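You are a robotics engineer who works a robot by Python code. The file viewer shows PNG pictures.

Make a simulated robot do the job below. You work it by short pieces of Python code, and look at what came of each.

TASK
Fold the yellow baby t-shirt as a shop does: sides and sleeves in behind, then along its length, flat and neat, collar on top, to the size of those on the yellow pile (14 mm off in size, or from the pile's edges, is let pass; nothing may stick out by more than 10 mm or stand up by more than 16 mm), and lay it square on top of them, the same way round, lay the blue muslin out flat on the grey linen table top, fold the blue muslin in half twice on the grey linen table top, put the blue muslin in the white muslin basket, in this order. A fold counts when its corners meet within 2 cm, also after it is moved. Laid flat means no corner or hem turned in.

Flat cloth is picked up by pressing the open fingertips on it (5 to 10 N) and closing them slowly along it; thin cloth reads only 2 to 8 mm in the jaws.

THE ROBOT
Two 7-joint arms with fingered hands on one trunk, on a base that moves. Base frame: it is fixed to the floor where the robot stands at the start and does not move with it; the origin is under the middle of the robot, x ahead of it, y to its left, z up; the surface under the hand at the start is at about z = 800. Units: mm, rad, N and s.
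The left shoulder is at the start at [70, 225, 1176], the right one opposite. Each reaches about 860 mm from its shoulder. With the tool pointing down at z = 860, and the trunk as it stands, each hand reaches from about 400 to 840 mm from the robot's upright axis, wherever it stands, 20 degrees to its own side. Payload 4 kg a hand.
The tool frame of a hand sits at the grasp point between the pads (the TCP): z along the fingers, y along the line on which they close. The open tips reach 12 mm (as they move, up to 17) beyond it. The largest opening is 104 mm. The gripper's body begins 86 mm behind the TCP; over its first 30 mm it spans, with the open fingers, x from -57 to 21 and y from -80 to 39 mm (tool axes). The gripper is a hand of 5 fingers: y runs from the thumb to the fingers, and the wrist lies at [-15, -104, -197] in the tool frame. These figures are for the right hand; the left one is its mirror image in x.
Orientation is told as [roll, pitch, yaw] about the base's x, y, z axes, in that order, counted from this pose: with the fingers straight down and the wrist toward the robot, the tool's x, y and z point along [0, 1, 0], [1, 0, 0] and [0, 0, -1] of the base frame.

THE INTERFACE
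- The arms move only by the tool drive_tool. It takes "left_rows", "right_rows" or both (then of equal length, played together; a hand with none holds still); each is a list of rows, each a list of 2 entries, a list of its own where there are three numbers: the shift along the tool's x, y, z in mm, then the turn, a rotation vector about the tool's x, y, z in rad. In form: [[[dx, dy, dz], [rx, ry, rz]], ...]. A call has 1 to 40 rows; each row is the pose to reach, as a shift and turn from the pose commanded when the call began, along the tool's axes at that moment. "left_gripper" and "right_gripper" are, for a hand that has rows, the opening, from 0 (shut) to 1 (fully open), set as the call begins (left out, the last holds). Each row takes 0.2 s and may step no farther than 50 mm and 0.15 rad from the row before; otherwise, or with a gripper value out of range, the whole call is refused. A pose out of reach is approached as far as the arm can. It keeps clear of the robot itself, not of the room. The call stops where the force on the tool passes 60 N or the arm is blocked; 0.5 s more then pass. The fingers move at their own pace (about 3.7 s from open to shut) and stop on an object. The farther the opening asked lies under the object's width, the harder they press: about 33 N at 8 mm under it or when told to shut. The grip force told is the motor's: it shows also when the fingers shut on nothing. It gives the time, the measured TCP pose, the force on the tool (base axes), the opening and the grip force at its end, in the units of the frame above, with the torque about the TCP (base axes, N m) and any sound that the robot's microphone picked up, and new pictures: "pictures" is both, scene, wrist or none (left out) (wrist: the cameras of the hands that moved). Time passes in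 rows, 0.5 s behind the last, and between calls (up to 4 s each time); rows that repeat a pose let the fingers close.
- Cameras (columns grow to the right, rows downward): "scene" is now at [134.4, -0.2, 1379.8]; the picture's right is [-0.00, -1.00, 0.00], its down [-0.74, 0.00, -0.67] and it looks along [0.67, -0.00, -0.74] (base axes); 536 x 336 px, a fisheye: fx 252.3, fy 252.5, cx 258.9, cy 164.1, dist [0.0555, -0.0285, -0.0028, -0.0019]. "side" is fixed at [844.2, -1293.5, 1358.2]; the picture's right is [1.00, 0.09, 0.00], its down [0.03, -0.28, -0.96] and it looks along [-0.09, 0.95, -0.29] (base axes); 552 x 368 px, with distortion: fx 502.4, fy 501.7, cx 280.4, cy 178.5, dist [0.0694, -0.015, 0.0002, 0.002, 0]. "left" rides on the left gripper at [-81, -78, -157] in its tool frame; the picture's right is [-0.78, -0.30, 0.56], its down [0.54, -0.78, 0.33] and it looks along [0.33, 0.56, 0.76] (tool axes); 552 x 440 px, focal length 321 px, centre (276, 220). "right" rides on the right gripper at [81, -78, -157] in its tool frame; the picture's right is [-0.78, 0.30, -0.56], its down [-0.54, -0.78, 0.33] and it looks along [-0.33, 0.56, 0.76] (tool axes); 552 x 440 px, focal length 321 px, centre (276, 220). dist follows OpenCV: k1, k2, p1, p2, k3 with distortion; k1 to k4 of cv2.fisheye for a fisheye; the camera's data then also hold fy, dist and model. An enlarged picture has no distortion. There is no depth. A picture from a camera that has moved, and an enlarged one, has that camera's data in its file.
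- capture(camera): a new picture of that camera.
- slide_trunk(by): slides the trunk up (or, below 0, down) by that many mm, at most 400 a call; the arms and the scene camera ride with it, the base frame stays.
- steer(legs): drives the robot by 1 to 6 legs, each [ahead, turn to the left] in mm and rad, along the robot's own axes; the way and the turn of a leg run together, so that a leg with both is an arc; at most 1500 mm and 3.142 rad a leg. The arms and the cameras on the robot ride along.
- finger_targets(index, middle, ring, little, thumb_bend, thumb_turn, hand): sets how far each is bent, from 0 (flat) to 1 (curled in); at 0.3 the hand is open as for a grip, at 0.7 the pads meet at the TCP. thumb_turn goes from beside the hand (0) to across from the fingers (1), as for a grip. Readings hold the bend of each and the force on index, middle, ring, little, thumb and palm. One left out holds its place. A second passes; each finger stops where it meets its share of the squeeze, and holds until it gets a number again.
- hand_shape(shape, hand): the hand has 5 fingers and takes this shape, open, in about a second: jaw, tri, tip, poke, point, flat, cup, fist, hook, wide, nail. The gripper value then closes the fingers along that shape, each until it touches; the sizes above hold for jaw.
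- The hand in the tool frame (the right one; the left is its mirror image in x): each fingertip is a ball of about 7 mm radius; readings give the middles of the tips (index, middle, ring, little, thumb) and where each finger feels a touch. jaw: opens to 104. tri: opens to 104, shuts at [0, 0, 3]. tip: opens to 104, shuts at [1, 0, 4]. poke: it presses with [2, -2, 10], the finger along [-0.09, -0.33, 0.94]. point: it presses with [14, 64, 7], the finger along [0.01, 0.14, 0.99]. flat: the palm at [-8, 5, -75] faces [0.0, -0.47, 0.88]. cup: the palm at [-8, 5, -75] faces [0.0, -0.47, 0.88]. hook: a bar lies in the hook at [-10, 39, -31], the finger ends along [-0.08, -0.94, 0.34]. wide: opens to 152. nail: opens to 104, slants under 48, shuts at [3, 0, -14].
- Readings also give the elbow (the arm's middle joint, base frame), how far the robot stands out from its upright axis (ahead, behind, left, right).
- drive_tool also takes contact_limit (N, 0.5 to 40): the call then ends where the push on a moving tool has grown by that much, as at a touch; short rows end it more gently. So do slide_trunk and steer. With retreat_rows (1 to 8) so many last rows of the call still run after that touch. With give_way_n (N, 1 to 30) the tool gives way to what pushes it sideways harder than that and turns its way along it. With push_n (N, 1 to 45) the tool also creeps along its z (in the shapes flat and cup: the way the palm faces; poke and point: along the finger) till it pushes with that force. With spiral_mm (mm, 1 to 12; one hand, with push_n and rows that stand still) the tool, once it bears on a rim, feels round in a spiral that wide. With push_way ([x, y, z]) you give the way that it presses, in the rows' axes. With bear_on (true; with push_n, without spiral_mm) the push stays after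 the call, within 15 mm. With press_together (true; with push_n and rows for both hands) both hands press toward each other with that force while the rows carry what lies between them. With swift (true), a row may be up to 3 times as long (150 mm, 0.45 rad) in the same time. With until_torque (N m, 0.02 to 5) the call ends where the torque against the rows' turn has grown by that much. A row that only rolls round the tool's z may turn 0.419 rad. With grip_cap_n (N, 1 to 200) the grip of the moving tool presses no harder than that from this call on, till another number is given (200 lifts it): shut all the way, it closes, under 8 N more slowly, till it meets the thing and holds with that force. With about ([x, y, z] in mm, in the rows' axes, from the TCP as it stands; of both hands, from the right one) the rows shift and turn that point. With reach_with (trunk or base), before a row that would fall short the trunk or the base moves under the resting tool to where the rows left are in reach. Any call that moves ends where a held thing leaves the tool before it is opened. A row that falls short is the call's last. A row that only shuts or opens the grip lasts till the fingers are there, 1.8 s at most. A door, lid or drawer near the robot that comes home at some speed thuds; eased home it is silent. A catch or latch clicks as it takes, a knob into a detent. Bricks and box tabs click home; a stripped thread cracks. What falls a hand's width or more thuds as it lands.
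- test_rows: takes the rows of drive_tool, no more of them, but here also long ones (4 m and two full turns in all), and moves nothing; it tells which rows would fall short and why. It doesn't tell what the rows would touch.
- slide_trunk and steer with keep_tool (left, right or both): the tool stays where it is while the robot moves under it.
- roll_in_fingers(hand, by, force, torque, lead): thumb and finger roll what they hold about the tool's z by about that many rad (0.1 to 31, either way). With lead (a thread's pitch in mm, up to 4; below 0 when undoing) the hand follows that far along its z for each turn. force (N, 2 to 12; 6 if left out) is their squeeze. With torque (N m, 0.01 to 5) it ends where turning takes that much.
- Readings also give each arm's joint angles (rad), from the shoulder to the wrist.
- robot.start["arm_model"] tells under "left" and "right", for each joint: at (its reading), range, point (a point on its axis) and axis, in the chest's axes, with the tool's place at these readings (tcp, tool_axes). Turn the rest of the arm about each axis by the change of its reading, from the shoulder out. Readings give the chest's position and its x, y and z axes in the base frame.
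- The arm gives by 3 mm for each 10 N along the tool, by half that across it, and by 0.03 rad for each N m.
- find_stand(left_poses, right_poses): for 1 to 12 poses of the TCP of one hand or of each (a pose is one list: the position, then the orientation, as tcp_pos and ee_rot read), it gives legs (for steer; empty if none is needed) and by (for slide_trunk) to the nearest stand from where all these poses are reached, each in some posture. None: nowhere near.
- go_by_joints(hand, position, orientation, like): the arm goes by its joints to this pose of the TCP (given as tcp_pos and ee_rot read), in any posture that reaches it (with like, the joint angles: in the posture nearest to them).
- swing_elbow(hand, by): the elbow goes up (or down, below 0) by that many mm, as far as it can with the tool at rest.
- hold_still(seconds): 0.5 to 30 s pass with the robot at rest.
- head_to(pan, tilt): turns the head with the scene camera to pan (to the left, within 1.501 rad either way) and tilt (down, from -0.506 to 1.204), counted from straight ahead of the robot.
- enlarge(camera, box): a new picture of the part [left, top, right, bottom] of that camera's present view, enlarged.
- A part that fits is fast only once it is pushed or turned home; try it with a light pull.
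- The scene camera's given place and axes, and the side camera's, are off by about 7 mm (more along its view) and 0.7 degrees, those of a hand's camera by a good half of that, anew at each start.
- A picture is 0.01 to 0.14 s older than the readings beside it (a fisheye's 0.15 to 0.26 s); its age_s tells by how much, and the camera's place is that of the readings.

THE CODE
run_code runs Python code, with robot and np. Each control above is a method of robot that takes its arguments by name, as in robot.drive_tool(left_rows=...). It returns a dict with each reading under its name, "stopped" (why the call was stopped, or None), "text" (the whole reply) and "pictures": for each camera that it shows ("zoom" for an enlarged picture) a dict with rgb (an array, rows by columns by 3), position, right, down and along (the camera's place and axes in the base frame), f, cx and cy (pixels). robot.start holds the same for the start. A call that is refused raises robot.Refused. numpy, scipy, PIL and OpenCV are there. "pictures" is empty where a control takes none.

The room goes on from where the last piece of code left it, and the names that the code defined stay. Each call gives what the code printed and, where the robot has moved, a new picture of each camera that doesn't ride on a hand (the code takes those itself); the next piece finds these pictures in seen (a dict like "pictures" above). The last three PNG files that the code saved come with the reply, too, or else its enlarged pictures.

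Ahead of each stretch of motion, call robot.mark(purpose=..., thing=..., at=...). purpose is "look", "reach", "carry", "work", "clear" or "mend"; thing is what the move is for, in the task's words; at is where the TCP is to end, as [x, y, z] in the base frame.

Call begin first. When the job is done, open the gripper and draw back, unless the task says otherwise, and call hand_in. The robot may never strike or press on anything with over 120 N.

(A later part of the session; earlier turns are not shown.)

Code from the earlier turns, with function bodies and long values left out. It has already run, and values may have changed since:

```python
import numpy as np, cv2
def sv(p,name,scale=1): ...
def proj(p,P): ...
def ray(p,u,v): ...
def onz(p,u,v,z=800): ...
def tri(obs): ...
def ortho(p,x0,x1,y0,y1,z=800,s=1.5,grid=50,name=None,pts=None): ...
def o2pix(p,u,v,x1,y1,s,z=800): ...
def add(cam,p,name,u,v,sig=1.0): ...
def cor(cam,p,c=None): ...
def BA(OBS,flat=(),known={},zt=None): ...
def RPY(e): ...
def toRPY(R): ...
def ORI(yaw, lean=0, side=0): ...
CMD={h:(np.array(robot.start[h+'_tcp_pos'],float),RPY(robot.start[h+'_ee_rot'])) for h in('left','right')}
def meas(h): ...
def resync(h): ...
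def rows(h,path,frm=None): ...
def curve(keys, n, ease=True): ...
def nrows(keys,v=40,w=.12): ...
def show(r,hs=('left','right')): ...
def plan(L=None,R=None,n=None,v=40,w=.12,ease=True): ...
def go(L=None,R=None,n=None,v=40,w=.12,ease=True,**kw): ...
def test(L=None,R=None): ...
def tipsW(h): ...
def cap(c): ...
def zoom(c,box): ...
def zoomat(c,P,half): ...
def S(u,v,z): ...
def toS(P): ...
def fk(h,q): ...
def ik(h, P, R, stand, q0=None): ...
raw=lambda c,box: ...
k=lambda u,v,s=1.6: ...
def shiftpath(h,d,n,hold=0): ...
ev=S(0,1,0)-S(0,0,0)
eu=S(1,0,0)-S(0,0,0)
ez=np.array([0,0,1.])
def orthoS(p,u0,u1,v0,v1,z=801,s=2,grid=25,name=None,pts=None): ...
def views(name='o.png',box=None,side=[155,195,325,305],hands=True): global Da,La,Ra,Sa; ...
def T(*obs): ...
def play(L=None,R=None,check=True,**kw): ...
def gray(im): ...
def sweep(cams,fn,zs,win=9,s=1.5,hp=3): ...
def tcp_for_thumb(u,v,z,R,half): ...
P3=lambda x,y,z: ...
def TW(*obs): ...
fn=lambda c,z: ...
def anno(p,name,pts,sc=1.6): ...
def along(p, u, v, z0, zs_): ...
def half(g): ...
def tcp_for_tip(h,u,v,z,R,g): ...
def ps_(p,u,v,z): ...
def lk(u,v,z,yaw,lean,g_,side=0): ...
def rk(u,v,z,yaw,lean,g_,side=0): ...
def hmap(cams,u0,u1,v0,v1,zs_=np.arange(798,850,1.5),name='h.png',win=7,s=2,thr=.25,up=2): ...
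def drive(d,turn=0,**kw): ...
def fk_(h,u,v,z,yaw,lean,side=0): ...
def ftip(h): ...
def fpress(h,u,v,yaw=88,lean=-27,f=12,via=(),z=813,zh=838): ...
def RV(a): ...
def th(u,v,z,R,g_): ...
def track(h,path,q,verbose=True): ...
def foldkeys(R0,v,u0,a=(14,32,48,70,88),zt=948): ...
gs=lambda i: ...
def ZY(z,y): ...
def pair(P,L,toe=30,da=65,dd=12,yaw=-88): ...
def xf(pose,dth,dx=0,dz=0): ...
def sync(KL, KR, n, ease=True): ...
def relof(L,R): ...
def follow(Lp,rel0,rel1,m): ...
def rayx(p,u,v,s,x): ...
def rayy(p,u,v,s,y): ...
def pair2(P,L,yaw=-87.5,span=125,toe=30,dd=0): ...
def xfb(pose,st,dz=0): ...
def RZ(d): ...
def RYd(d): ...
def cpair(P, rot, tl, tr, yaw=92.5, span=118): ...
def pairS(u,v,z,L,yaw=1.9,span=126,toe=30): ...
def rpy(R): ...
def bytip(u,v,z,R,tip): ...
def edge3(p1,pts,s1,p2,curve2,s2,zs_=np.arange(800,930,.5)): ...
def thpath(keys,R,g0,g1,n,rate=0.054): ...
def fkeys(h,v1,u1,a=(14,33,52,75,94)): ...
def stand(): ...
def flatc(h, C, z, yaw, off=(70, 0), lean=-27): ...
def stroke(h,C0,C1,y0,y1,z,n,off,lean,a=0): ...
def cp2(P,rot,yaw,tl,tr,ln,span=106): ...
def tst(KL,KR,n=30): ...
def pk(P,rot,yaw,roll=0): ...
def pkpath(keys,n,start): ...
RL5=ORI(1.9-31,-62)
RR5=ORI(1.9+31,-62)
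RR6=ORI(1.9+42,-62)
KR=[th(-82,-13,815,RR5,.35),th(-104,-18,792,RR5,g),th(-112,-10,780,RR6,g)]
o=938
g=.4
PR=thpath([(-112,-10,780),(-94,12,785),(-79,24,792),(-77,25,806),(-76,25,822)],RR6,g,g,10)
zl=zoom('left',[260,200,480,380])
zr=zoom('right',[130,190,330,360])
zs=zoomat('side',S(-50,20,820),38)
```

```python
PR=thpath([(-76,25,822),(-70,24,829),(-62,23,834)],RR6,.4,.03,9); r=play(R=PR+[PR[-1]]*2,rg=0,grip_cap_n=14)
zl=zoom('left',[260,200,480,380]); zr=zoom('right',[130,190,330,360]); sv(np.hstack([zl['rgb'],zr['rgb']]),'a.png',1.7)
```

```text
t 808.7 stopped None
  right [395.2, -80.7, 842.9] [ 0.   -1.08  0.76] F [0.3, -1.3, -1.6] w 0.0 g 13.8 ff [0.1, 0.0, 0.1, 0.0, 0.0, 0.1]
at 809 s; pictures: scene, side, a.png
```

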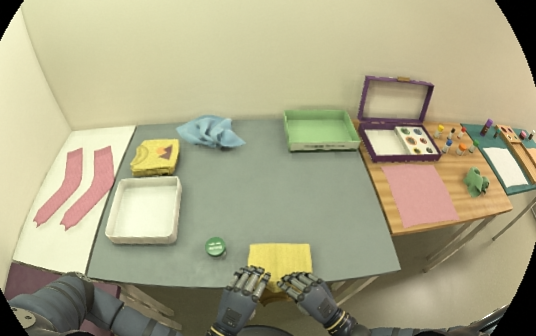

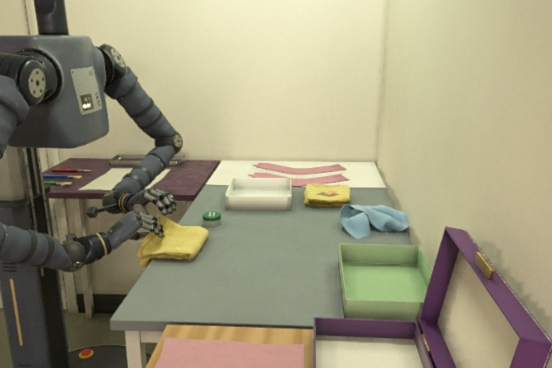

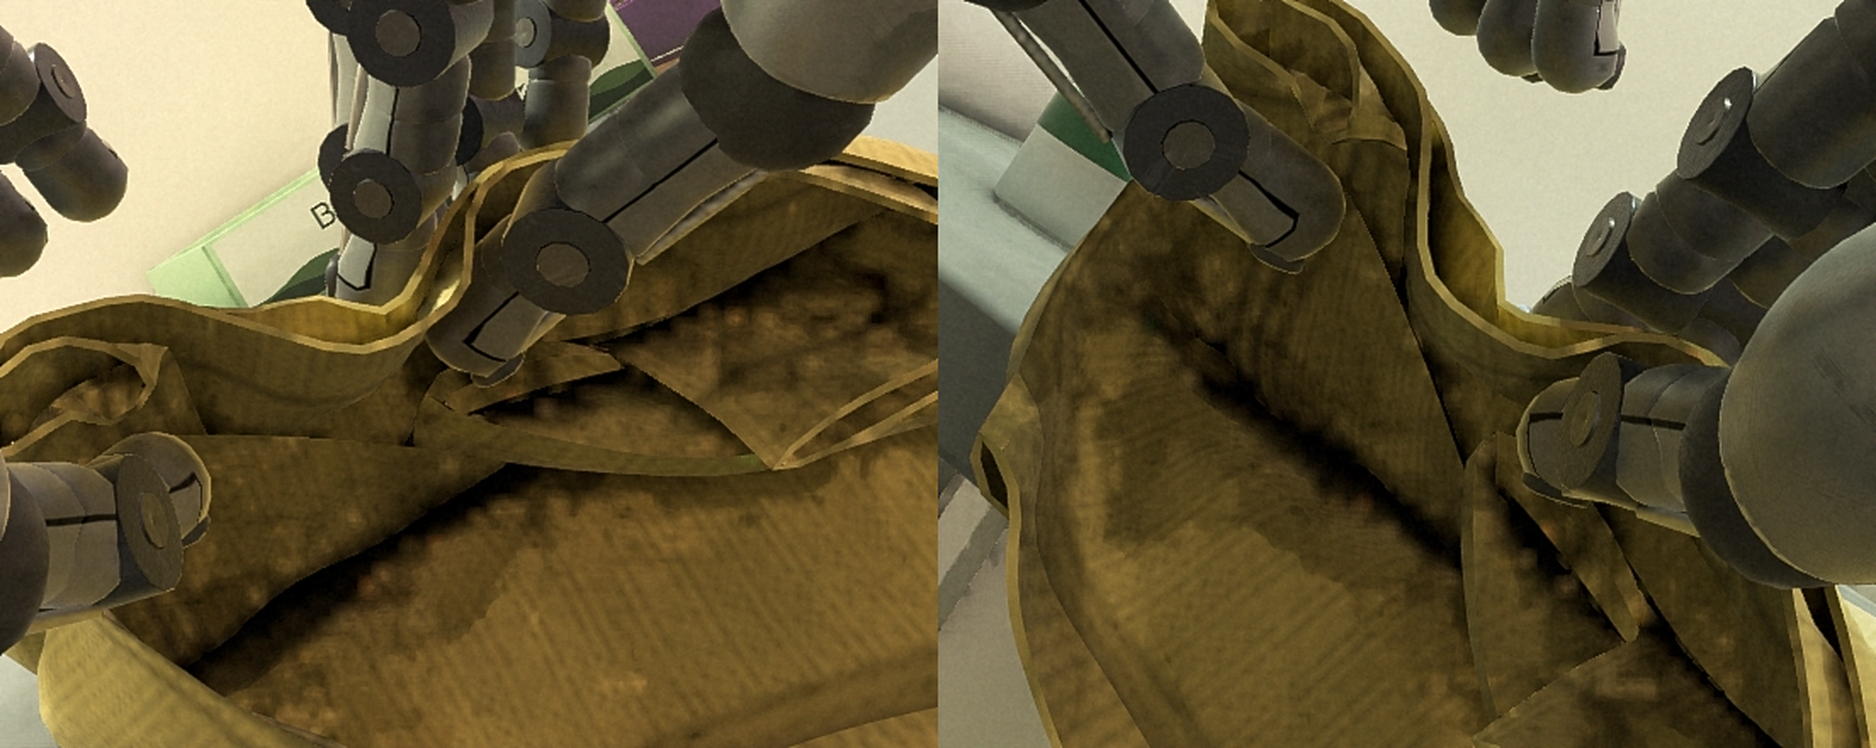

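```python
pR,RR_=CMD['right']
KL=[th(-78,84,818,RL5,.35),th(-104,100,806,RL5,.35),th(-112,112,815,RL5,.35)]
KR=[(pR,RR_),(pR+8*eu+24*ez,RV(8)@RR_),(pR+32*eu+62*ez,RV(22)@RR_)]
r=play(**sync(KL,KR,10))
pl=cap('left'); pr=cap('right'); sv(np.hstack([pl['rgb'],pr['rgb']]),'a.png',1.6)
zs=zoomat('side',S(-30,20,840),42); sv(zs,'c.png',1.6)
```

```text
t 811.2 stopped None
  left [350.3, 1.5, 838.8] [-0.   -1.08 -0.5 ] F [-1.7, -1.1, 0.8] w 35.0 g 0.2 ff [0.0, 0.1, 0.0, 0.0, 0.0, 0.0]
  right [427.2, -80.0, 904.8] [ 0.35 -0.76  0.48] F [1.0, -1.1, -0.4] w 0.0 g 13.6 ff [0.1, 0.0, 0.0, 0.0, 0.0, 0.1]
at 812 s; pictures: scene, side, a.png, c.png
```

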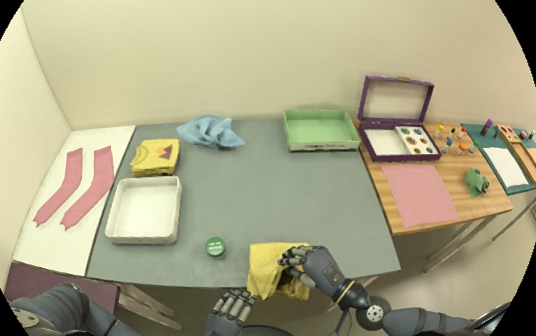

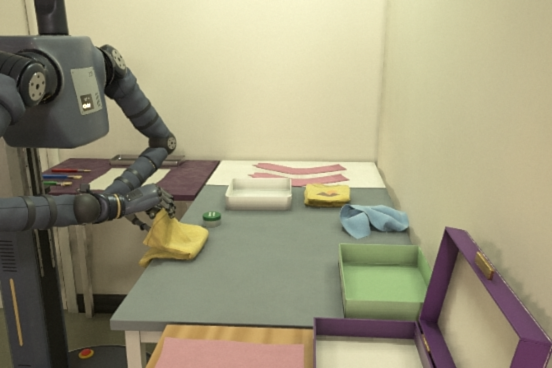

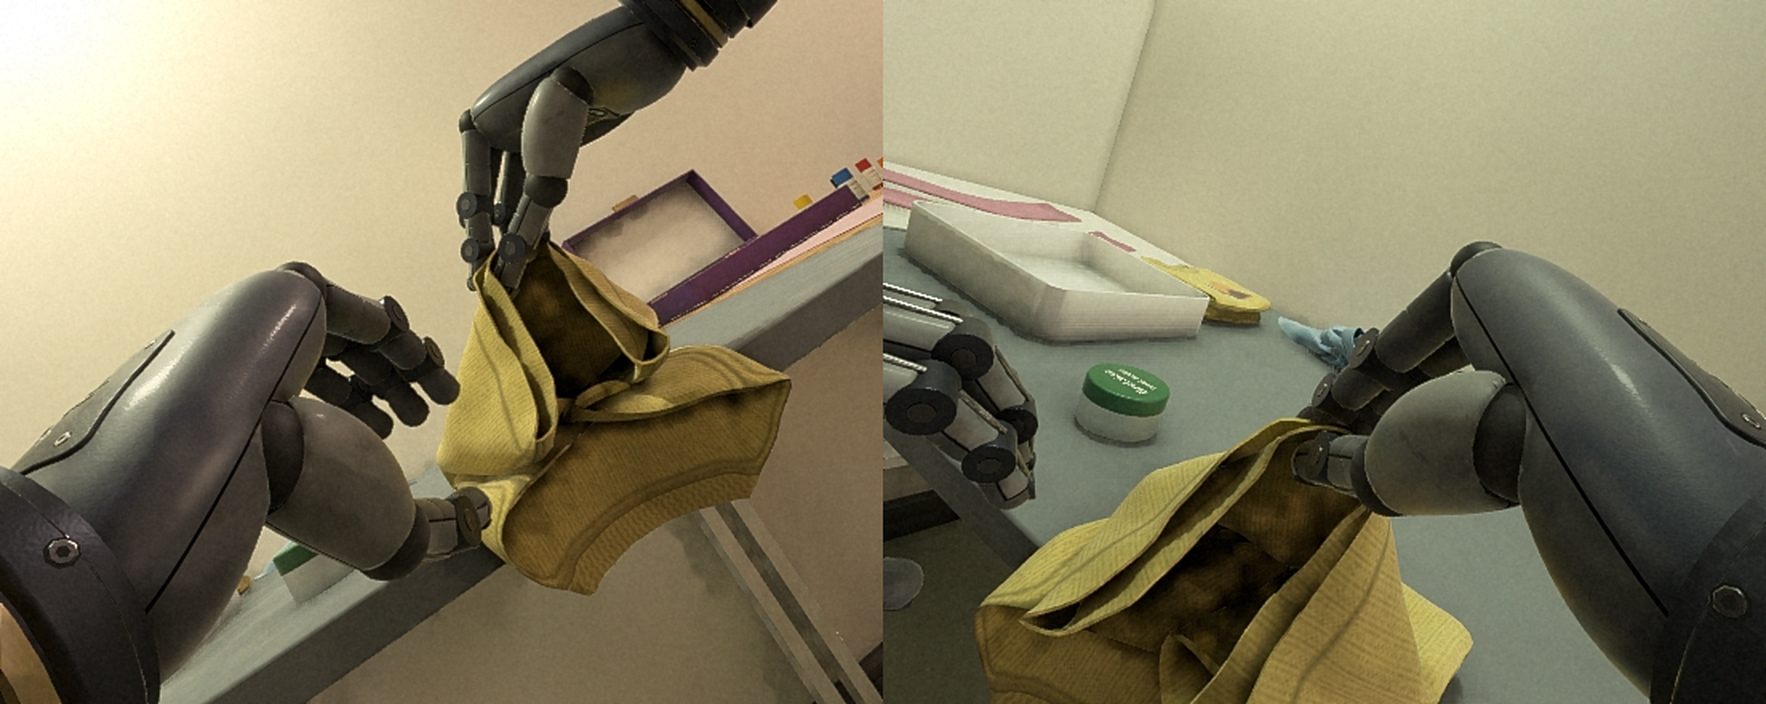

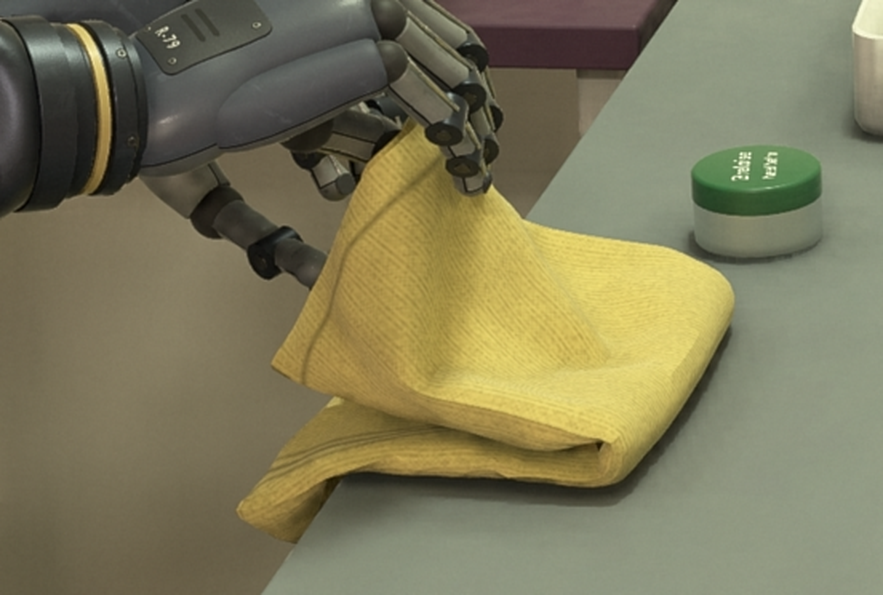

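```python
zl=zoom('left',[250,140,440,330]); zr=zoom('right',[40,250,270,440]); sv(np.hstack([zl['rgb'],zr['rgb']]),'a.png',1.7)
```

```text
at 812 s; pictures: a.png
```

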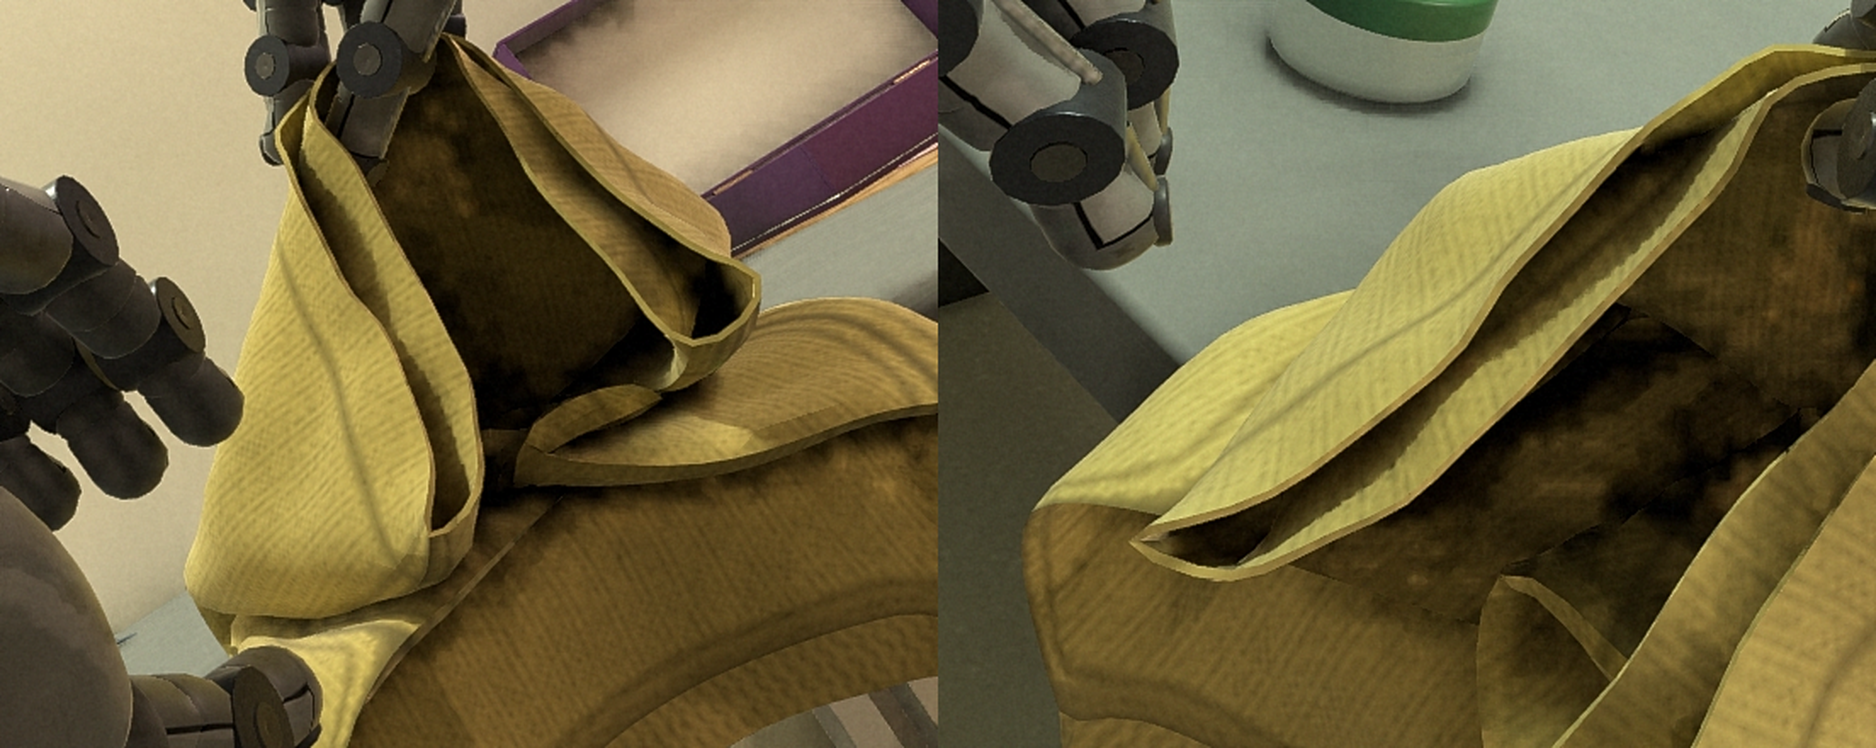

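```python
o=938
print('L corner',T((zl,431,537,1.7),(zr,1132-o,543,1.7)))
for a in((757,280),(692,342),(750,320)): print('R corner',a,T((zl,*a,1.7),(zs,272,365,1.6)))
ps=zoomat('scene',S(-30,20,830),60); sv(ps,'a.png',1.5)
t=tipsW('right'); print(np.c_[toS(t),t[:,2]].round(0))
```

```text
L corner (array([-92.7,  72.8, 818.9]), array([0.4, 0.4]))
R corner (757, 280) (array([-85.2, -10.3, 823.8]), array([1., 1.]))
R corner (692, 342) (array([-90.5,   8.6, 818.6]), array([4.1, 4.1]))
R corner (750, 320) (array([-88.7,  -1.9, 819.3]), array([0.3, 0.3]))
[[-24.  33. 906.]
 [-16.  21. 902.]
 [-12.   5. 897.]
 [ -7. -14. 903.]
 [-32.  23. 897.]]
at 812 s; pictures: a.png
```

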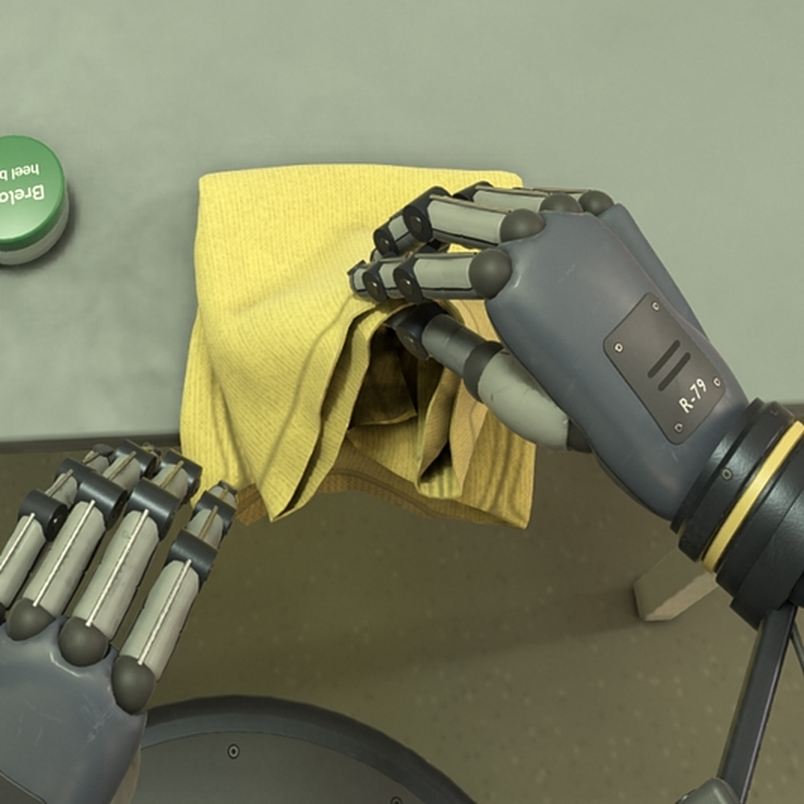

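```python
KR=[(S(10,24,928),RV(36)@RR6),(S(62,26,934),RV(52)@RR6),(S(128,27,905),RV(72)@RR6),(S(172,27,858),RV(86)@RR6),(S(188,27,830),RV(92)@RR6)]
robot.mark(purpose='mend',thing='yellow baby t-shirt, open the length fold',at=KR[-1][0].tolist())
r=go(R=KR,n=14)
zs=zoomat('side',S(70,20,820),58); sv(zs,'c.png',1.6)
ps=zoomat('scene',S(60,20,810),85); orthoS(ps,-130,260,-130,190,z=808,s=2.2,name='b.png')
sv(cap('right'),'a.png',1.5)
```

```text
t 815.3 stopped None
  right [643.7, -69.6, 829.7] [0.81 0.39 0.38] F [0.6, -1.4, 0.5] w 0.0 g 14.3 ff [0.0, 0.0, 0.1, 0.0, 0.1, 0.0]
at 815 s; pictures: scene, side, c.png, b.png, a.png
```

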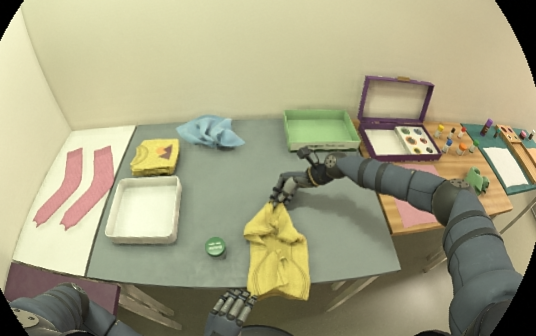

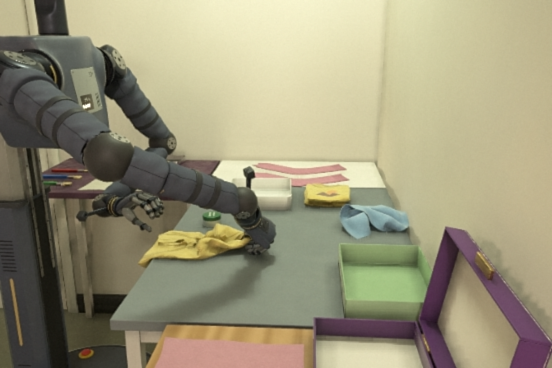

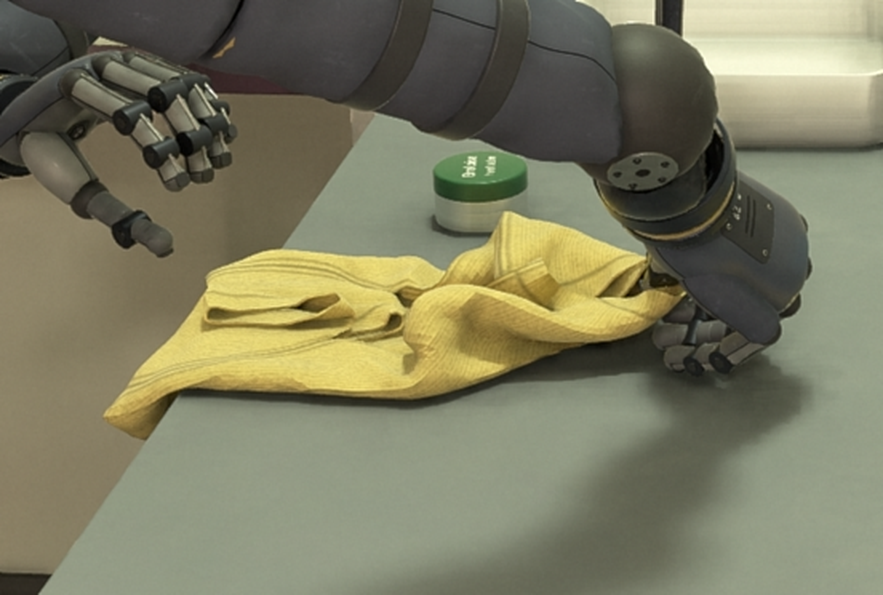

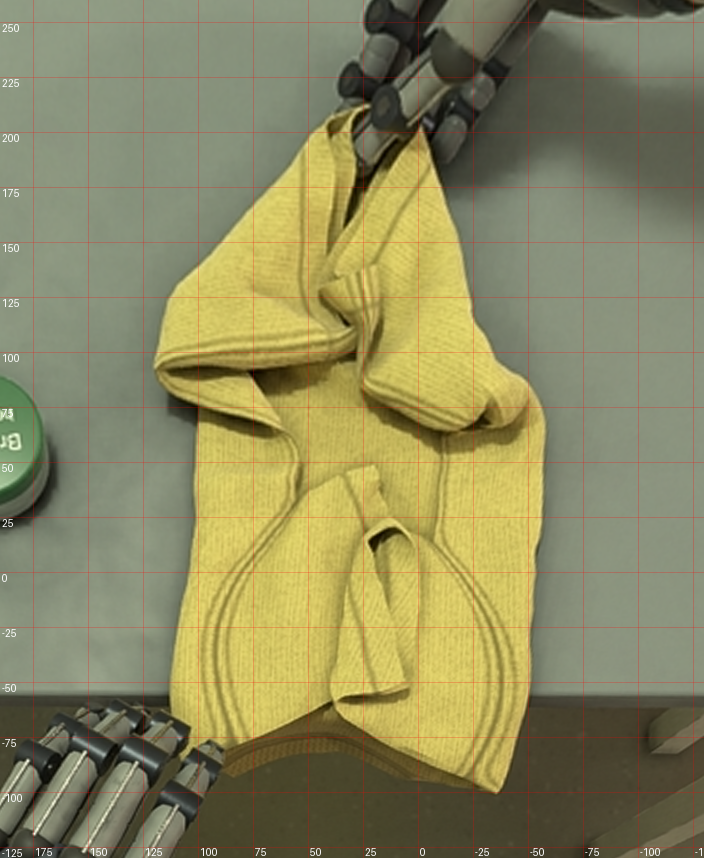

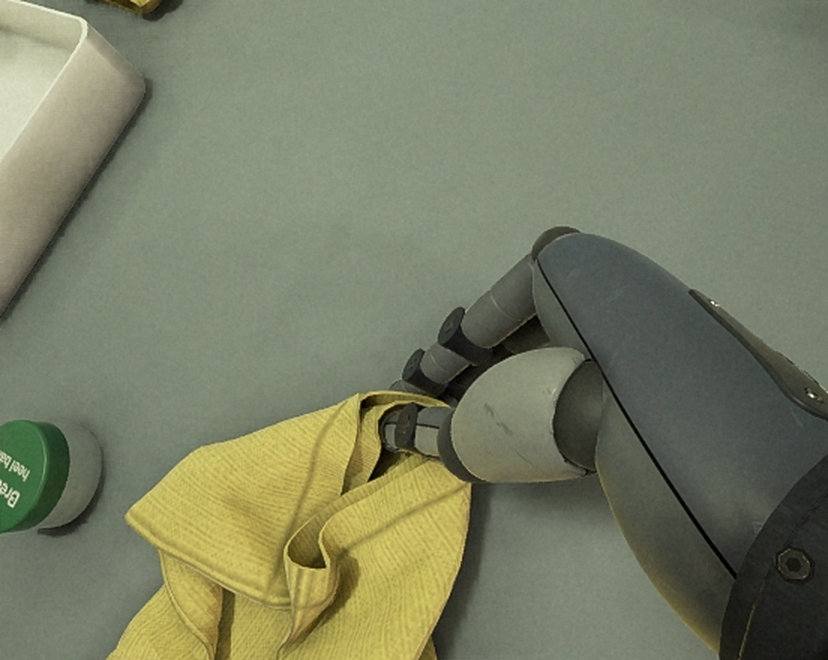

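```python
zr=zoom('right',[70,240,330,440]); sv(zr,'a.png',1.8)
zs=zoomat('side',S(115,30,830),32); sv(zs,'c.png',1.8)
ps=zoomat('scene',S(125,30,825),42); sv(ps,'b.png',1.7)
```

```text
at 815 s; pictures: a.png, c.png, b.png
```

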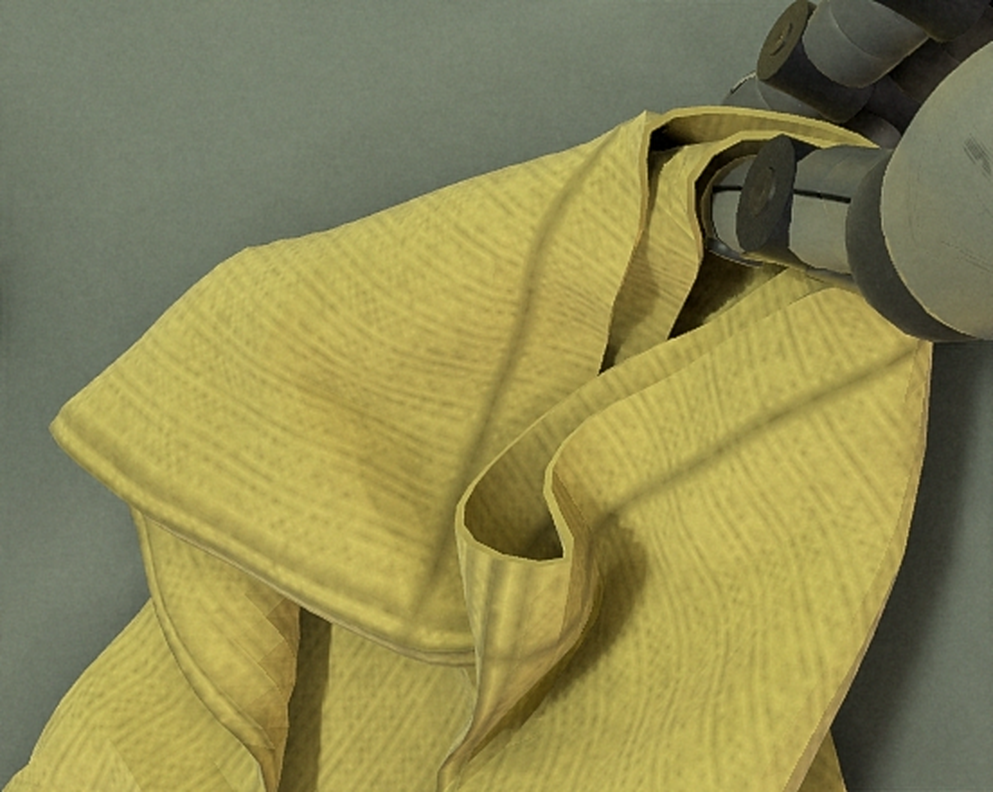

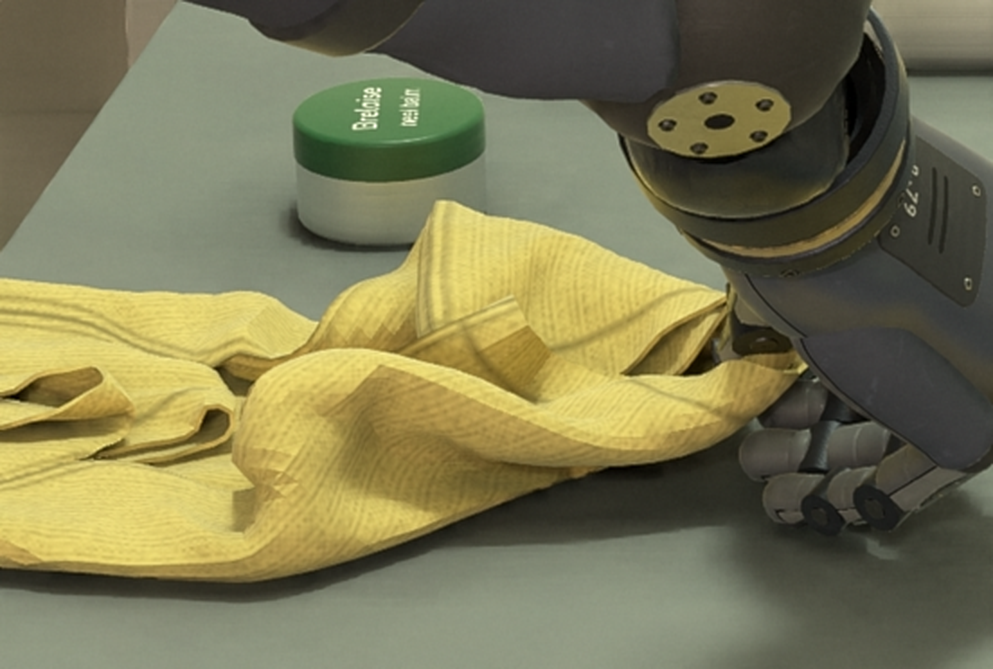

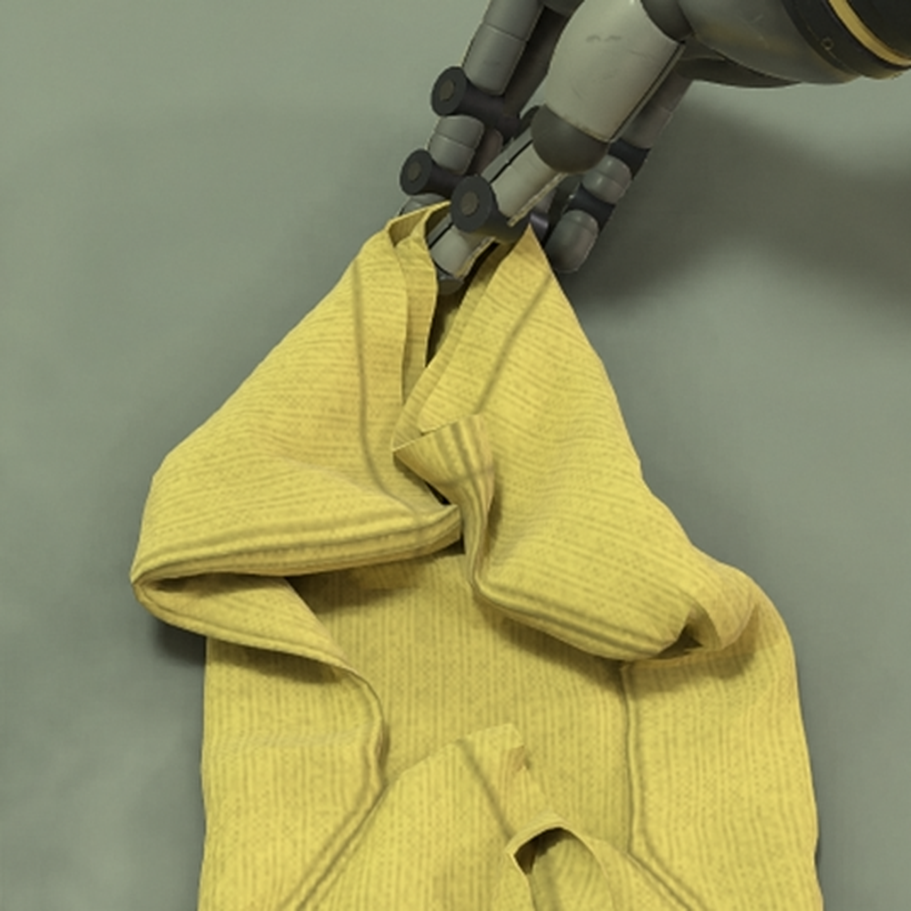

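```python
print('K1',T((ps,133,580,1.7),(zr,52,428,1.8)),T((ps,133,580,1.7),(zs,440,202,1.8)))
print('hem stitch x seam',T((ps,430,512,1.7),(zr,410,615,1.8)))
print('R corner a',T((ps,394,450,1.7),(zr,457,525,1.8)),'b',T((ps,483,415,1.7),(zr,568,555,1.8)),T((ps,483,415,1.7),(zs,547,348,1.8)))
print('R seam kink',T((ps,482,595,1.7),(zr,440,785,1.8)))
edge3(ps,[(200,578),(280,575),(350,562),(410,552),(460,538)],1.7,zr,[(52,432),(130,505),(300,603),(380,648),(430,664),(472,664)],1.8,np.arange(800,880,.5))
```

```text
K1 (array([ 81.4, 118.2, 830.6]), array([0.1, 0.1])) (array([ 83.4, 118.7, 829.6]), array([1.3, 1.3]))
hem stitch x seam (array([ 98.8,  40. , 830.2]), array([2., 2.]))
R corner a (array([115.2,  44.7, 830.8]), array([2.1, 2.1])) b (array([123.6,  22.5, 835.7]), array([0.8, 0.8])) (array([128.6,  21.4, 829.4]), array([1.6, 1.6]))
R seam kink (array([ 78.4,  26.2, 820.4]), array([0.9, 0.9]))
(200, 578) [ 81. 101. 830.] 0.3
(280, 575) [ 83.  79. 826.] 0.8
(350, 562) [ 87.  60. 826.] 0.8
(410, 552) [ 90.  44. 824.] 0.7
(460, 538) [ 95.  30. 820.] 10.1
at 815 s; pictures: none, as the robot has not moved
```

```python
robot.mark(purpose='mend',thing='yellow baby t-shirt right hem corner',at=S(124,24,858).tolist())
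r=play(R=shiftpath('right',[0,0,-2],3),rg=.2)
pR,RR_=CMD['right']; RA=ORI(8,22)
KR=[(pR+30*eu,RV(-6)@RR_),(S(222,26,868),RV(-8)@RR_),(S(170,25,885),ORI(14,24,20)),(S(126,24,862),RA)]
r=go(R=KR,rg=.28)
zr=zoom('right',[130,170,430,420]); sv(zr,'a.png',1.8)
zs=zoomat('side',S(125,30,830),32); sv(zs,'c.png',1.8)
ps=zoomat('scene',S(125,30,825),42); sv(ps,'b.png',1.7)
t=tipsW('right'); print(np.c_[toS(t),t[:,2]].round(0))
```

```text
t 817.1 stopped None
  right [644.6, -68.8, 832.3] [0.8  0.38 0.37] F [-0.8, -1.2, 9.2] w 22.4 g 0.0 ff [0.0, 0.0, 3.1, 6.3, 0.0, 0.1]
t 820.0 stopped None
  right [582.6, -74.5, 861.5] [0.   0.39 0.14] F [0.3, -0.4, 0.9] w 30.4 g 0.1 ff [0.1, 0.1, 0.0, 0.1, 0.0, 0.1]
[[145.  33. 849.]
 [146.  16. 849.]
 [150.  -0. 853.]
 [158. -14. 864.]
 [104.  22. 868.]]
at 820 s; pictures: scene, side, a.png, c.png, b.png
```

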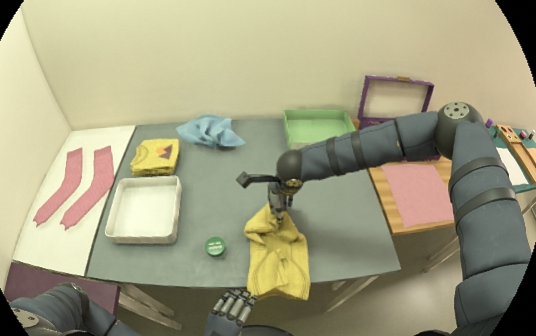

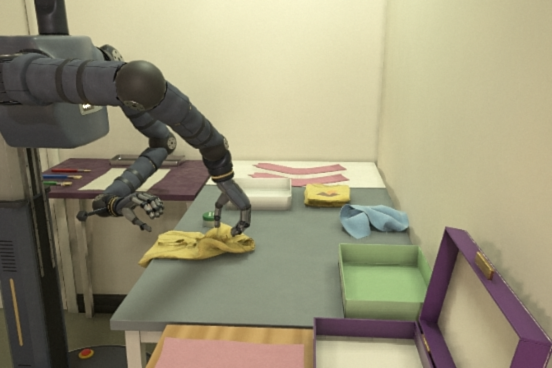

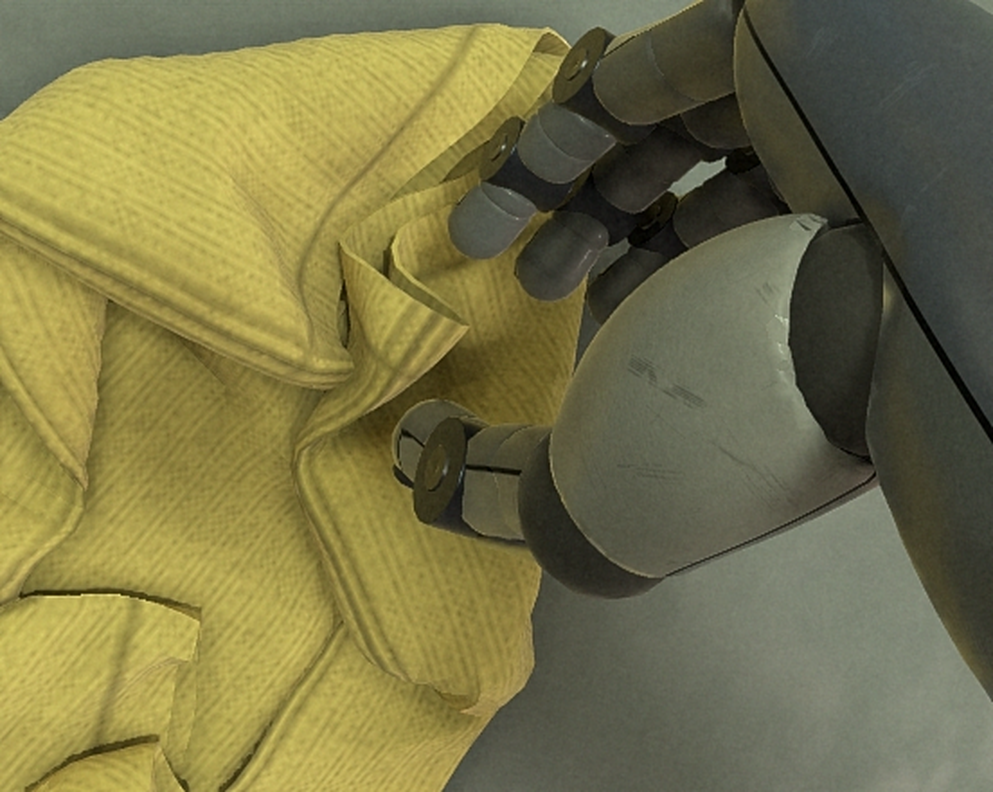

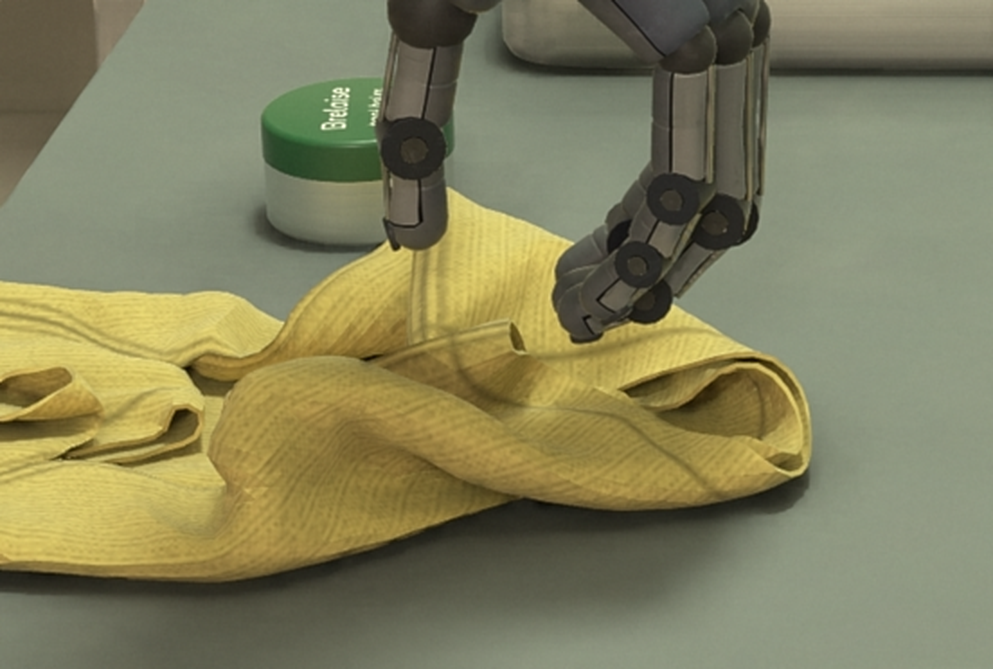

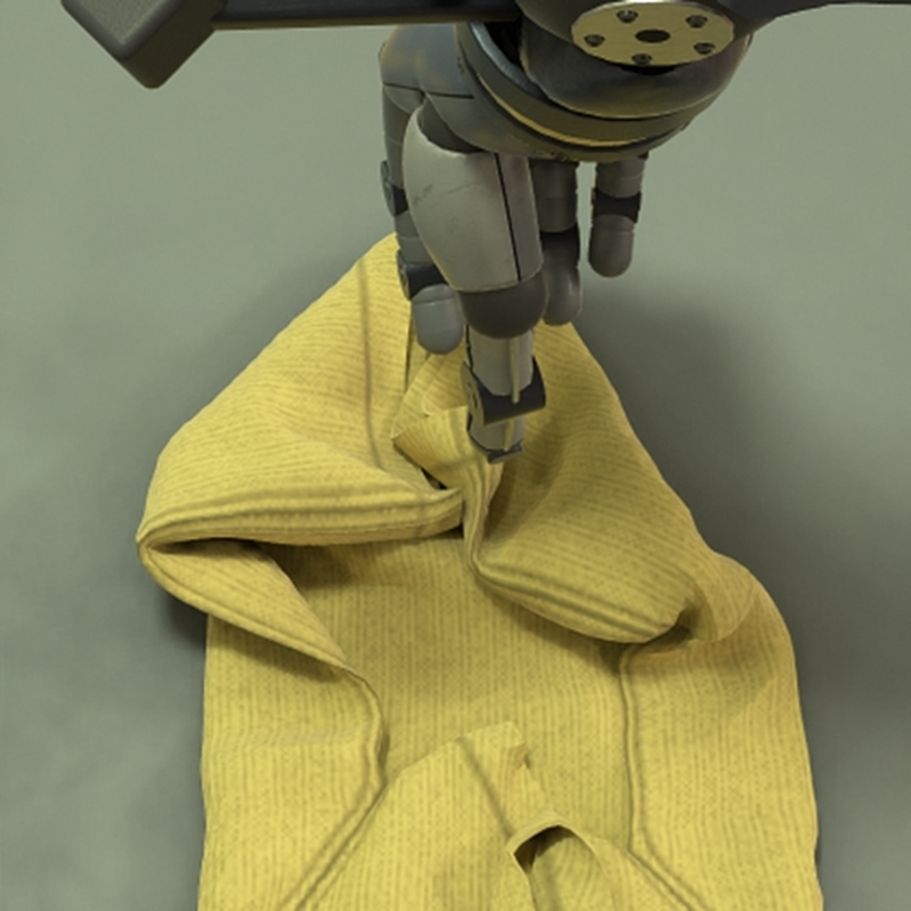

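```python
pR,RR_=CMD['right']
r=play(R=shiftpath('right',-27*ez+4*ev+1*eu,4))
r=play(R=shiftpath('right',-9*eu-2*ez,4,3),rg=0,grip_cap_n=14)
zr=zoom('right',[130,170,430,420]); sv(zr,'a.png',1.8)
zs=zoomat('side',S(125,30,830),32); sv(zs,'c.png',1.8)
```

```text
t 821.2 stopped None
  right [583.0, -70.4, 834.1] [0.   0.39 0.14] F [0.0, -0.2, 0.7] w 30.4 g 0.0 ff [0.0, 0.0, 0.0, 0.0, 0.0, 0.1]
t 823.1 stopped None
  right [574.3, -71.0, 832.3] [0.   0.39 0.14] F [1.4, -0.6, -0.3] w 0.0 g 10.8 ff [0.0, 0.1, 0.0, 0.1, 0.0, 0.0]
at 823 s; pictures: scene, side, a.png, c.png
```

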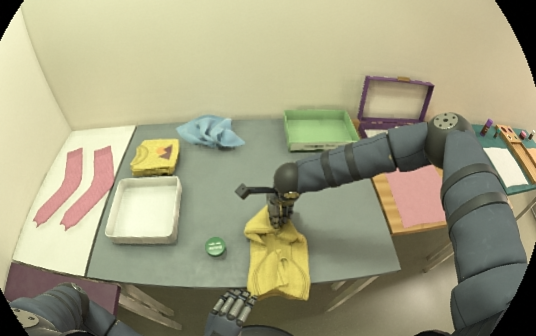

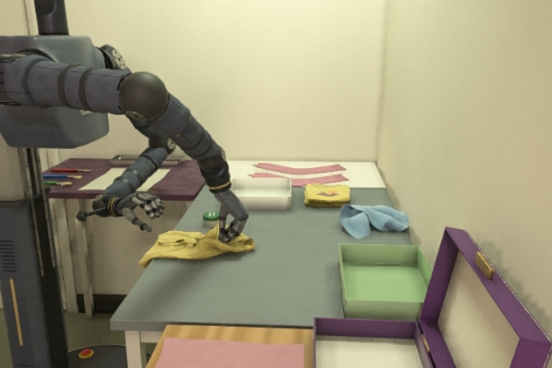

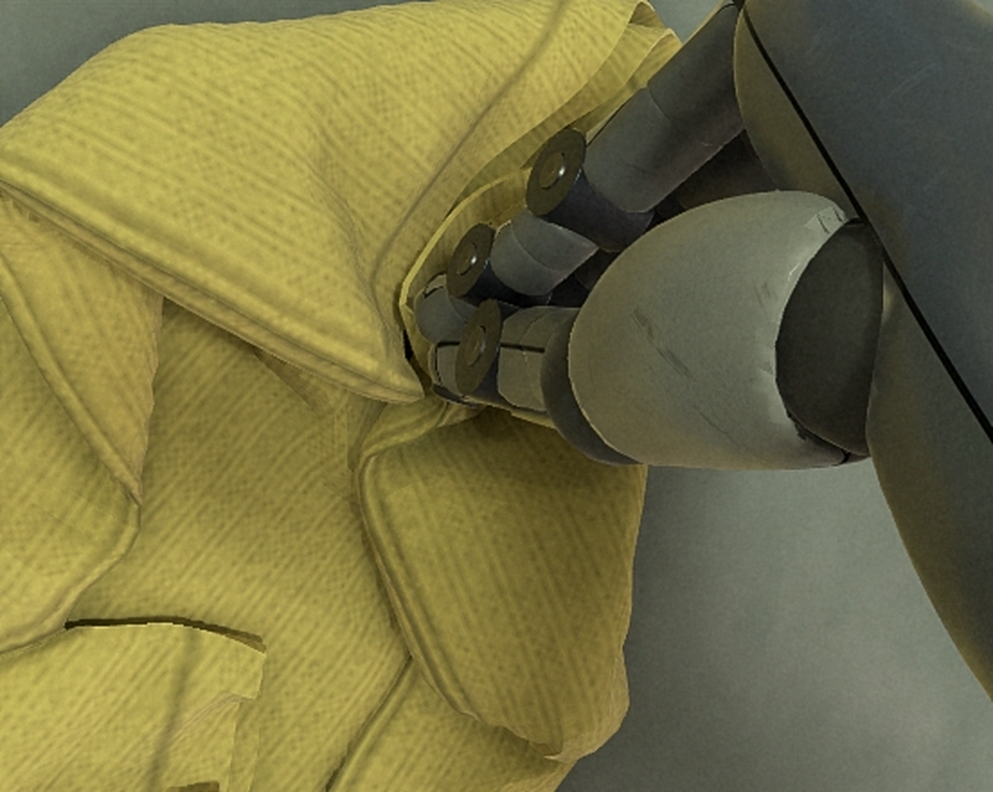

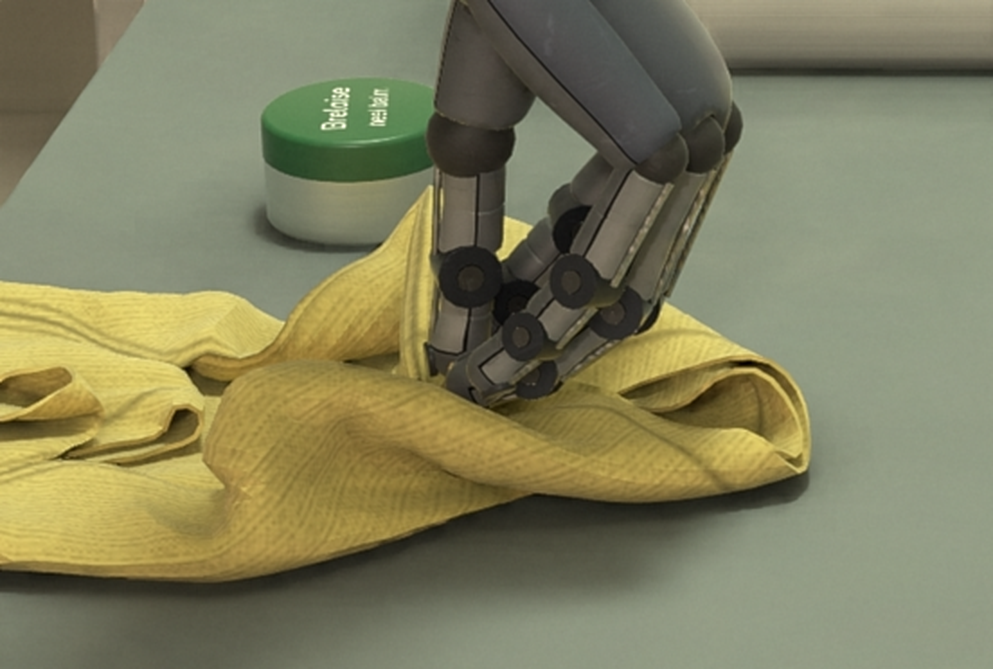

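```python
KR=[(S(122,18,862),RA),(S(148,-12,886),RA),(S(180,-40,882),RA)]
robot.mark(purpose='mend',thing='yellow baby t-shirt right hem corner',at=KR[-1][0].tolist())
r=go(R=KR,n=8)
sv(cap('right'),'a.png',1.6)
zs=zoomat('side',S(110,20,830),45); sv(zs,'c.png',1.6)
ps=zoomat('scene',S(60,20,810),85); orthoS(ps,-130,260,-130,190,z=808,s=2.2,name='b.png')
```

```text
t 825.5 stopped None
  right [638.2, -136.7, 881.9] [-0.    0.39  0.14] F [0.9, 1.2, 0.0] w 0.0 g 14.1 ff [0.1, 0.0, 0.0, 0.0, 0.0, 0.1]
at 826 s; pictures: scene, side, a.png, c.png, b.png
```

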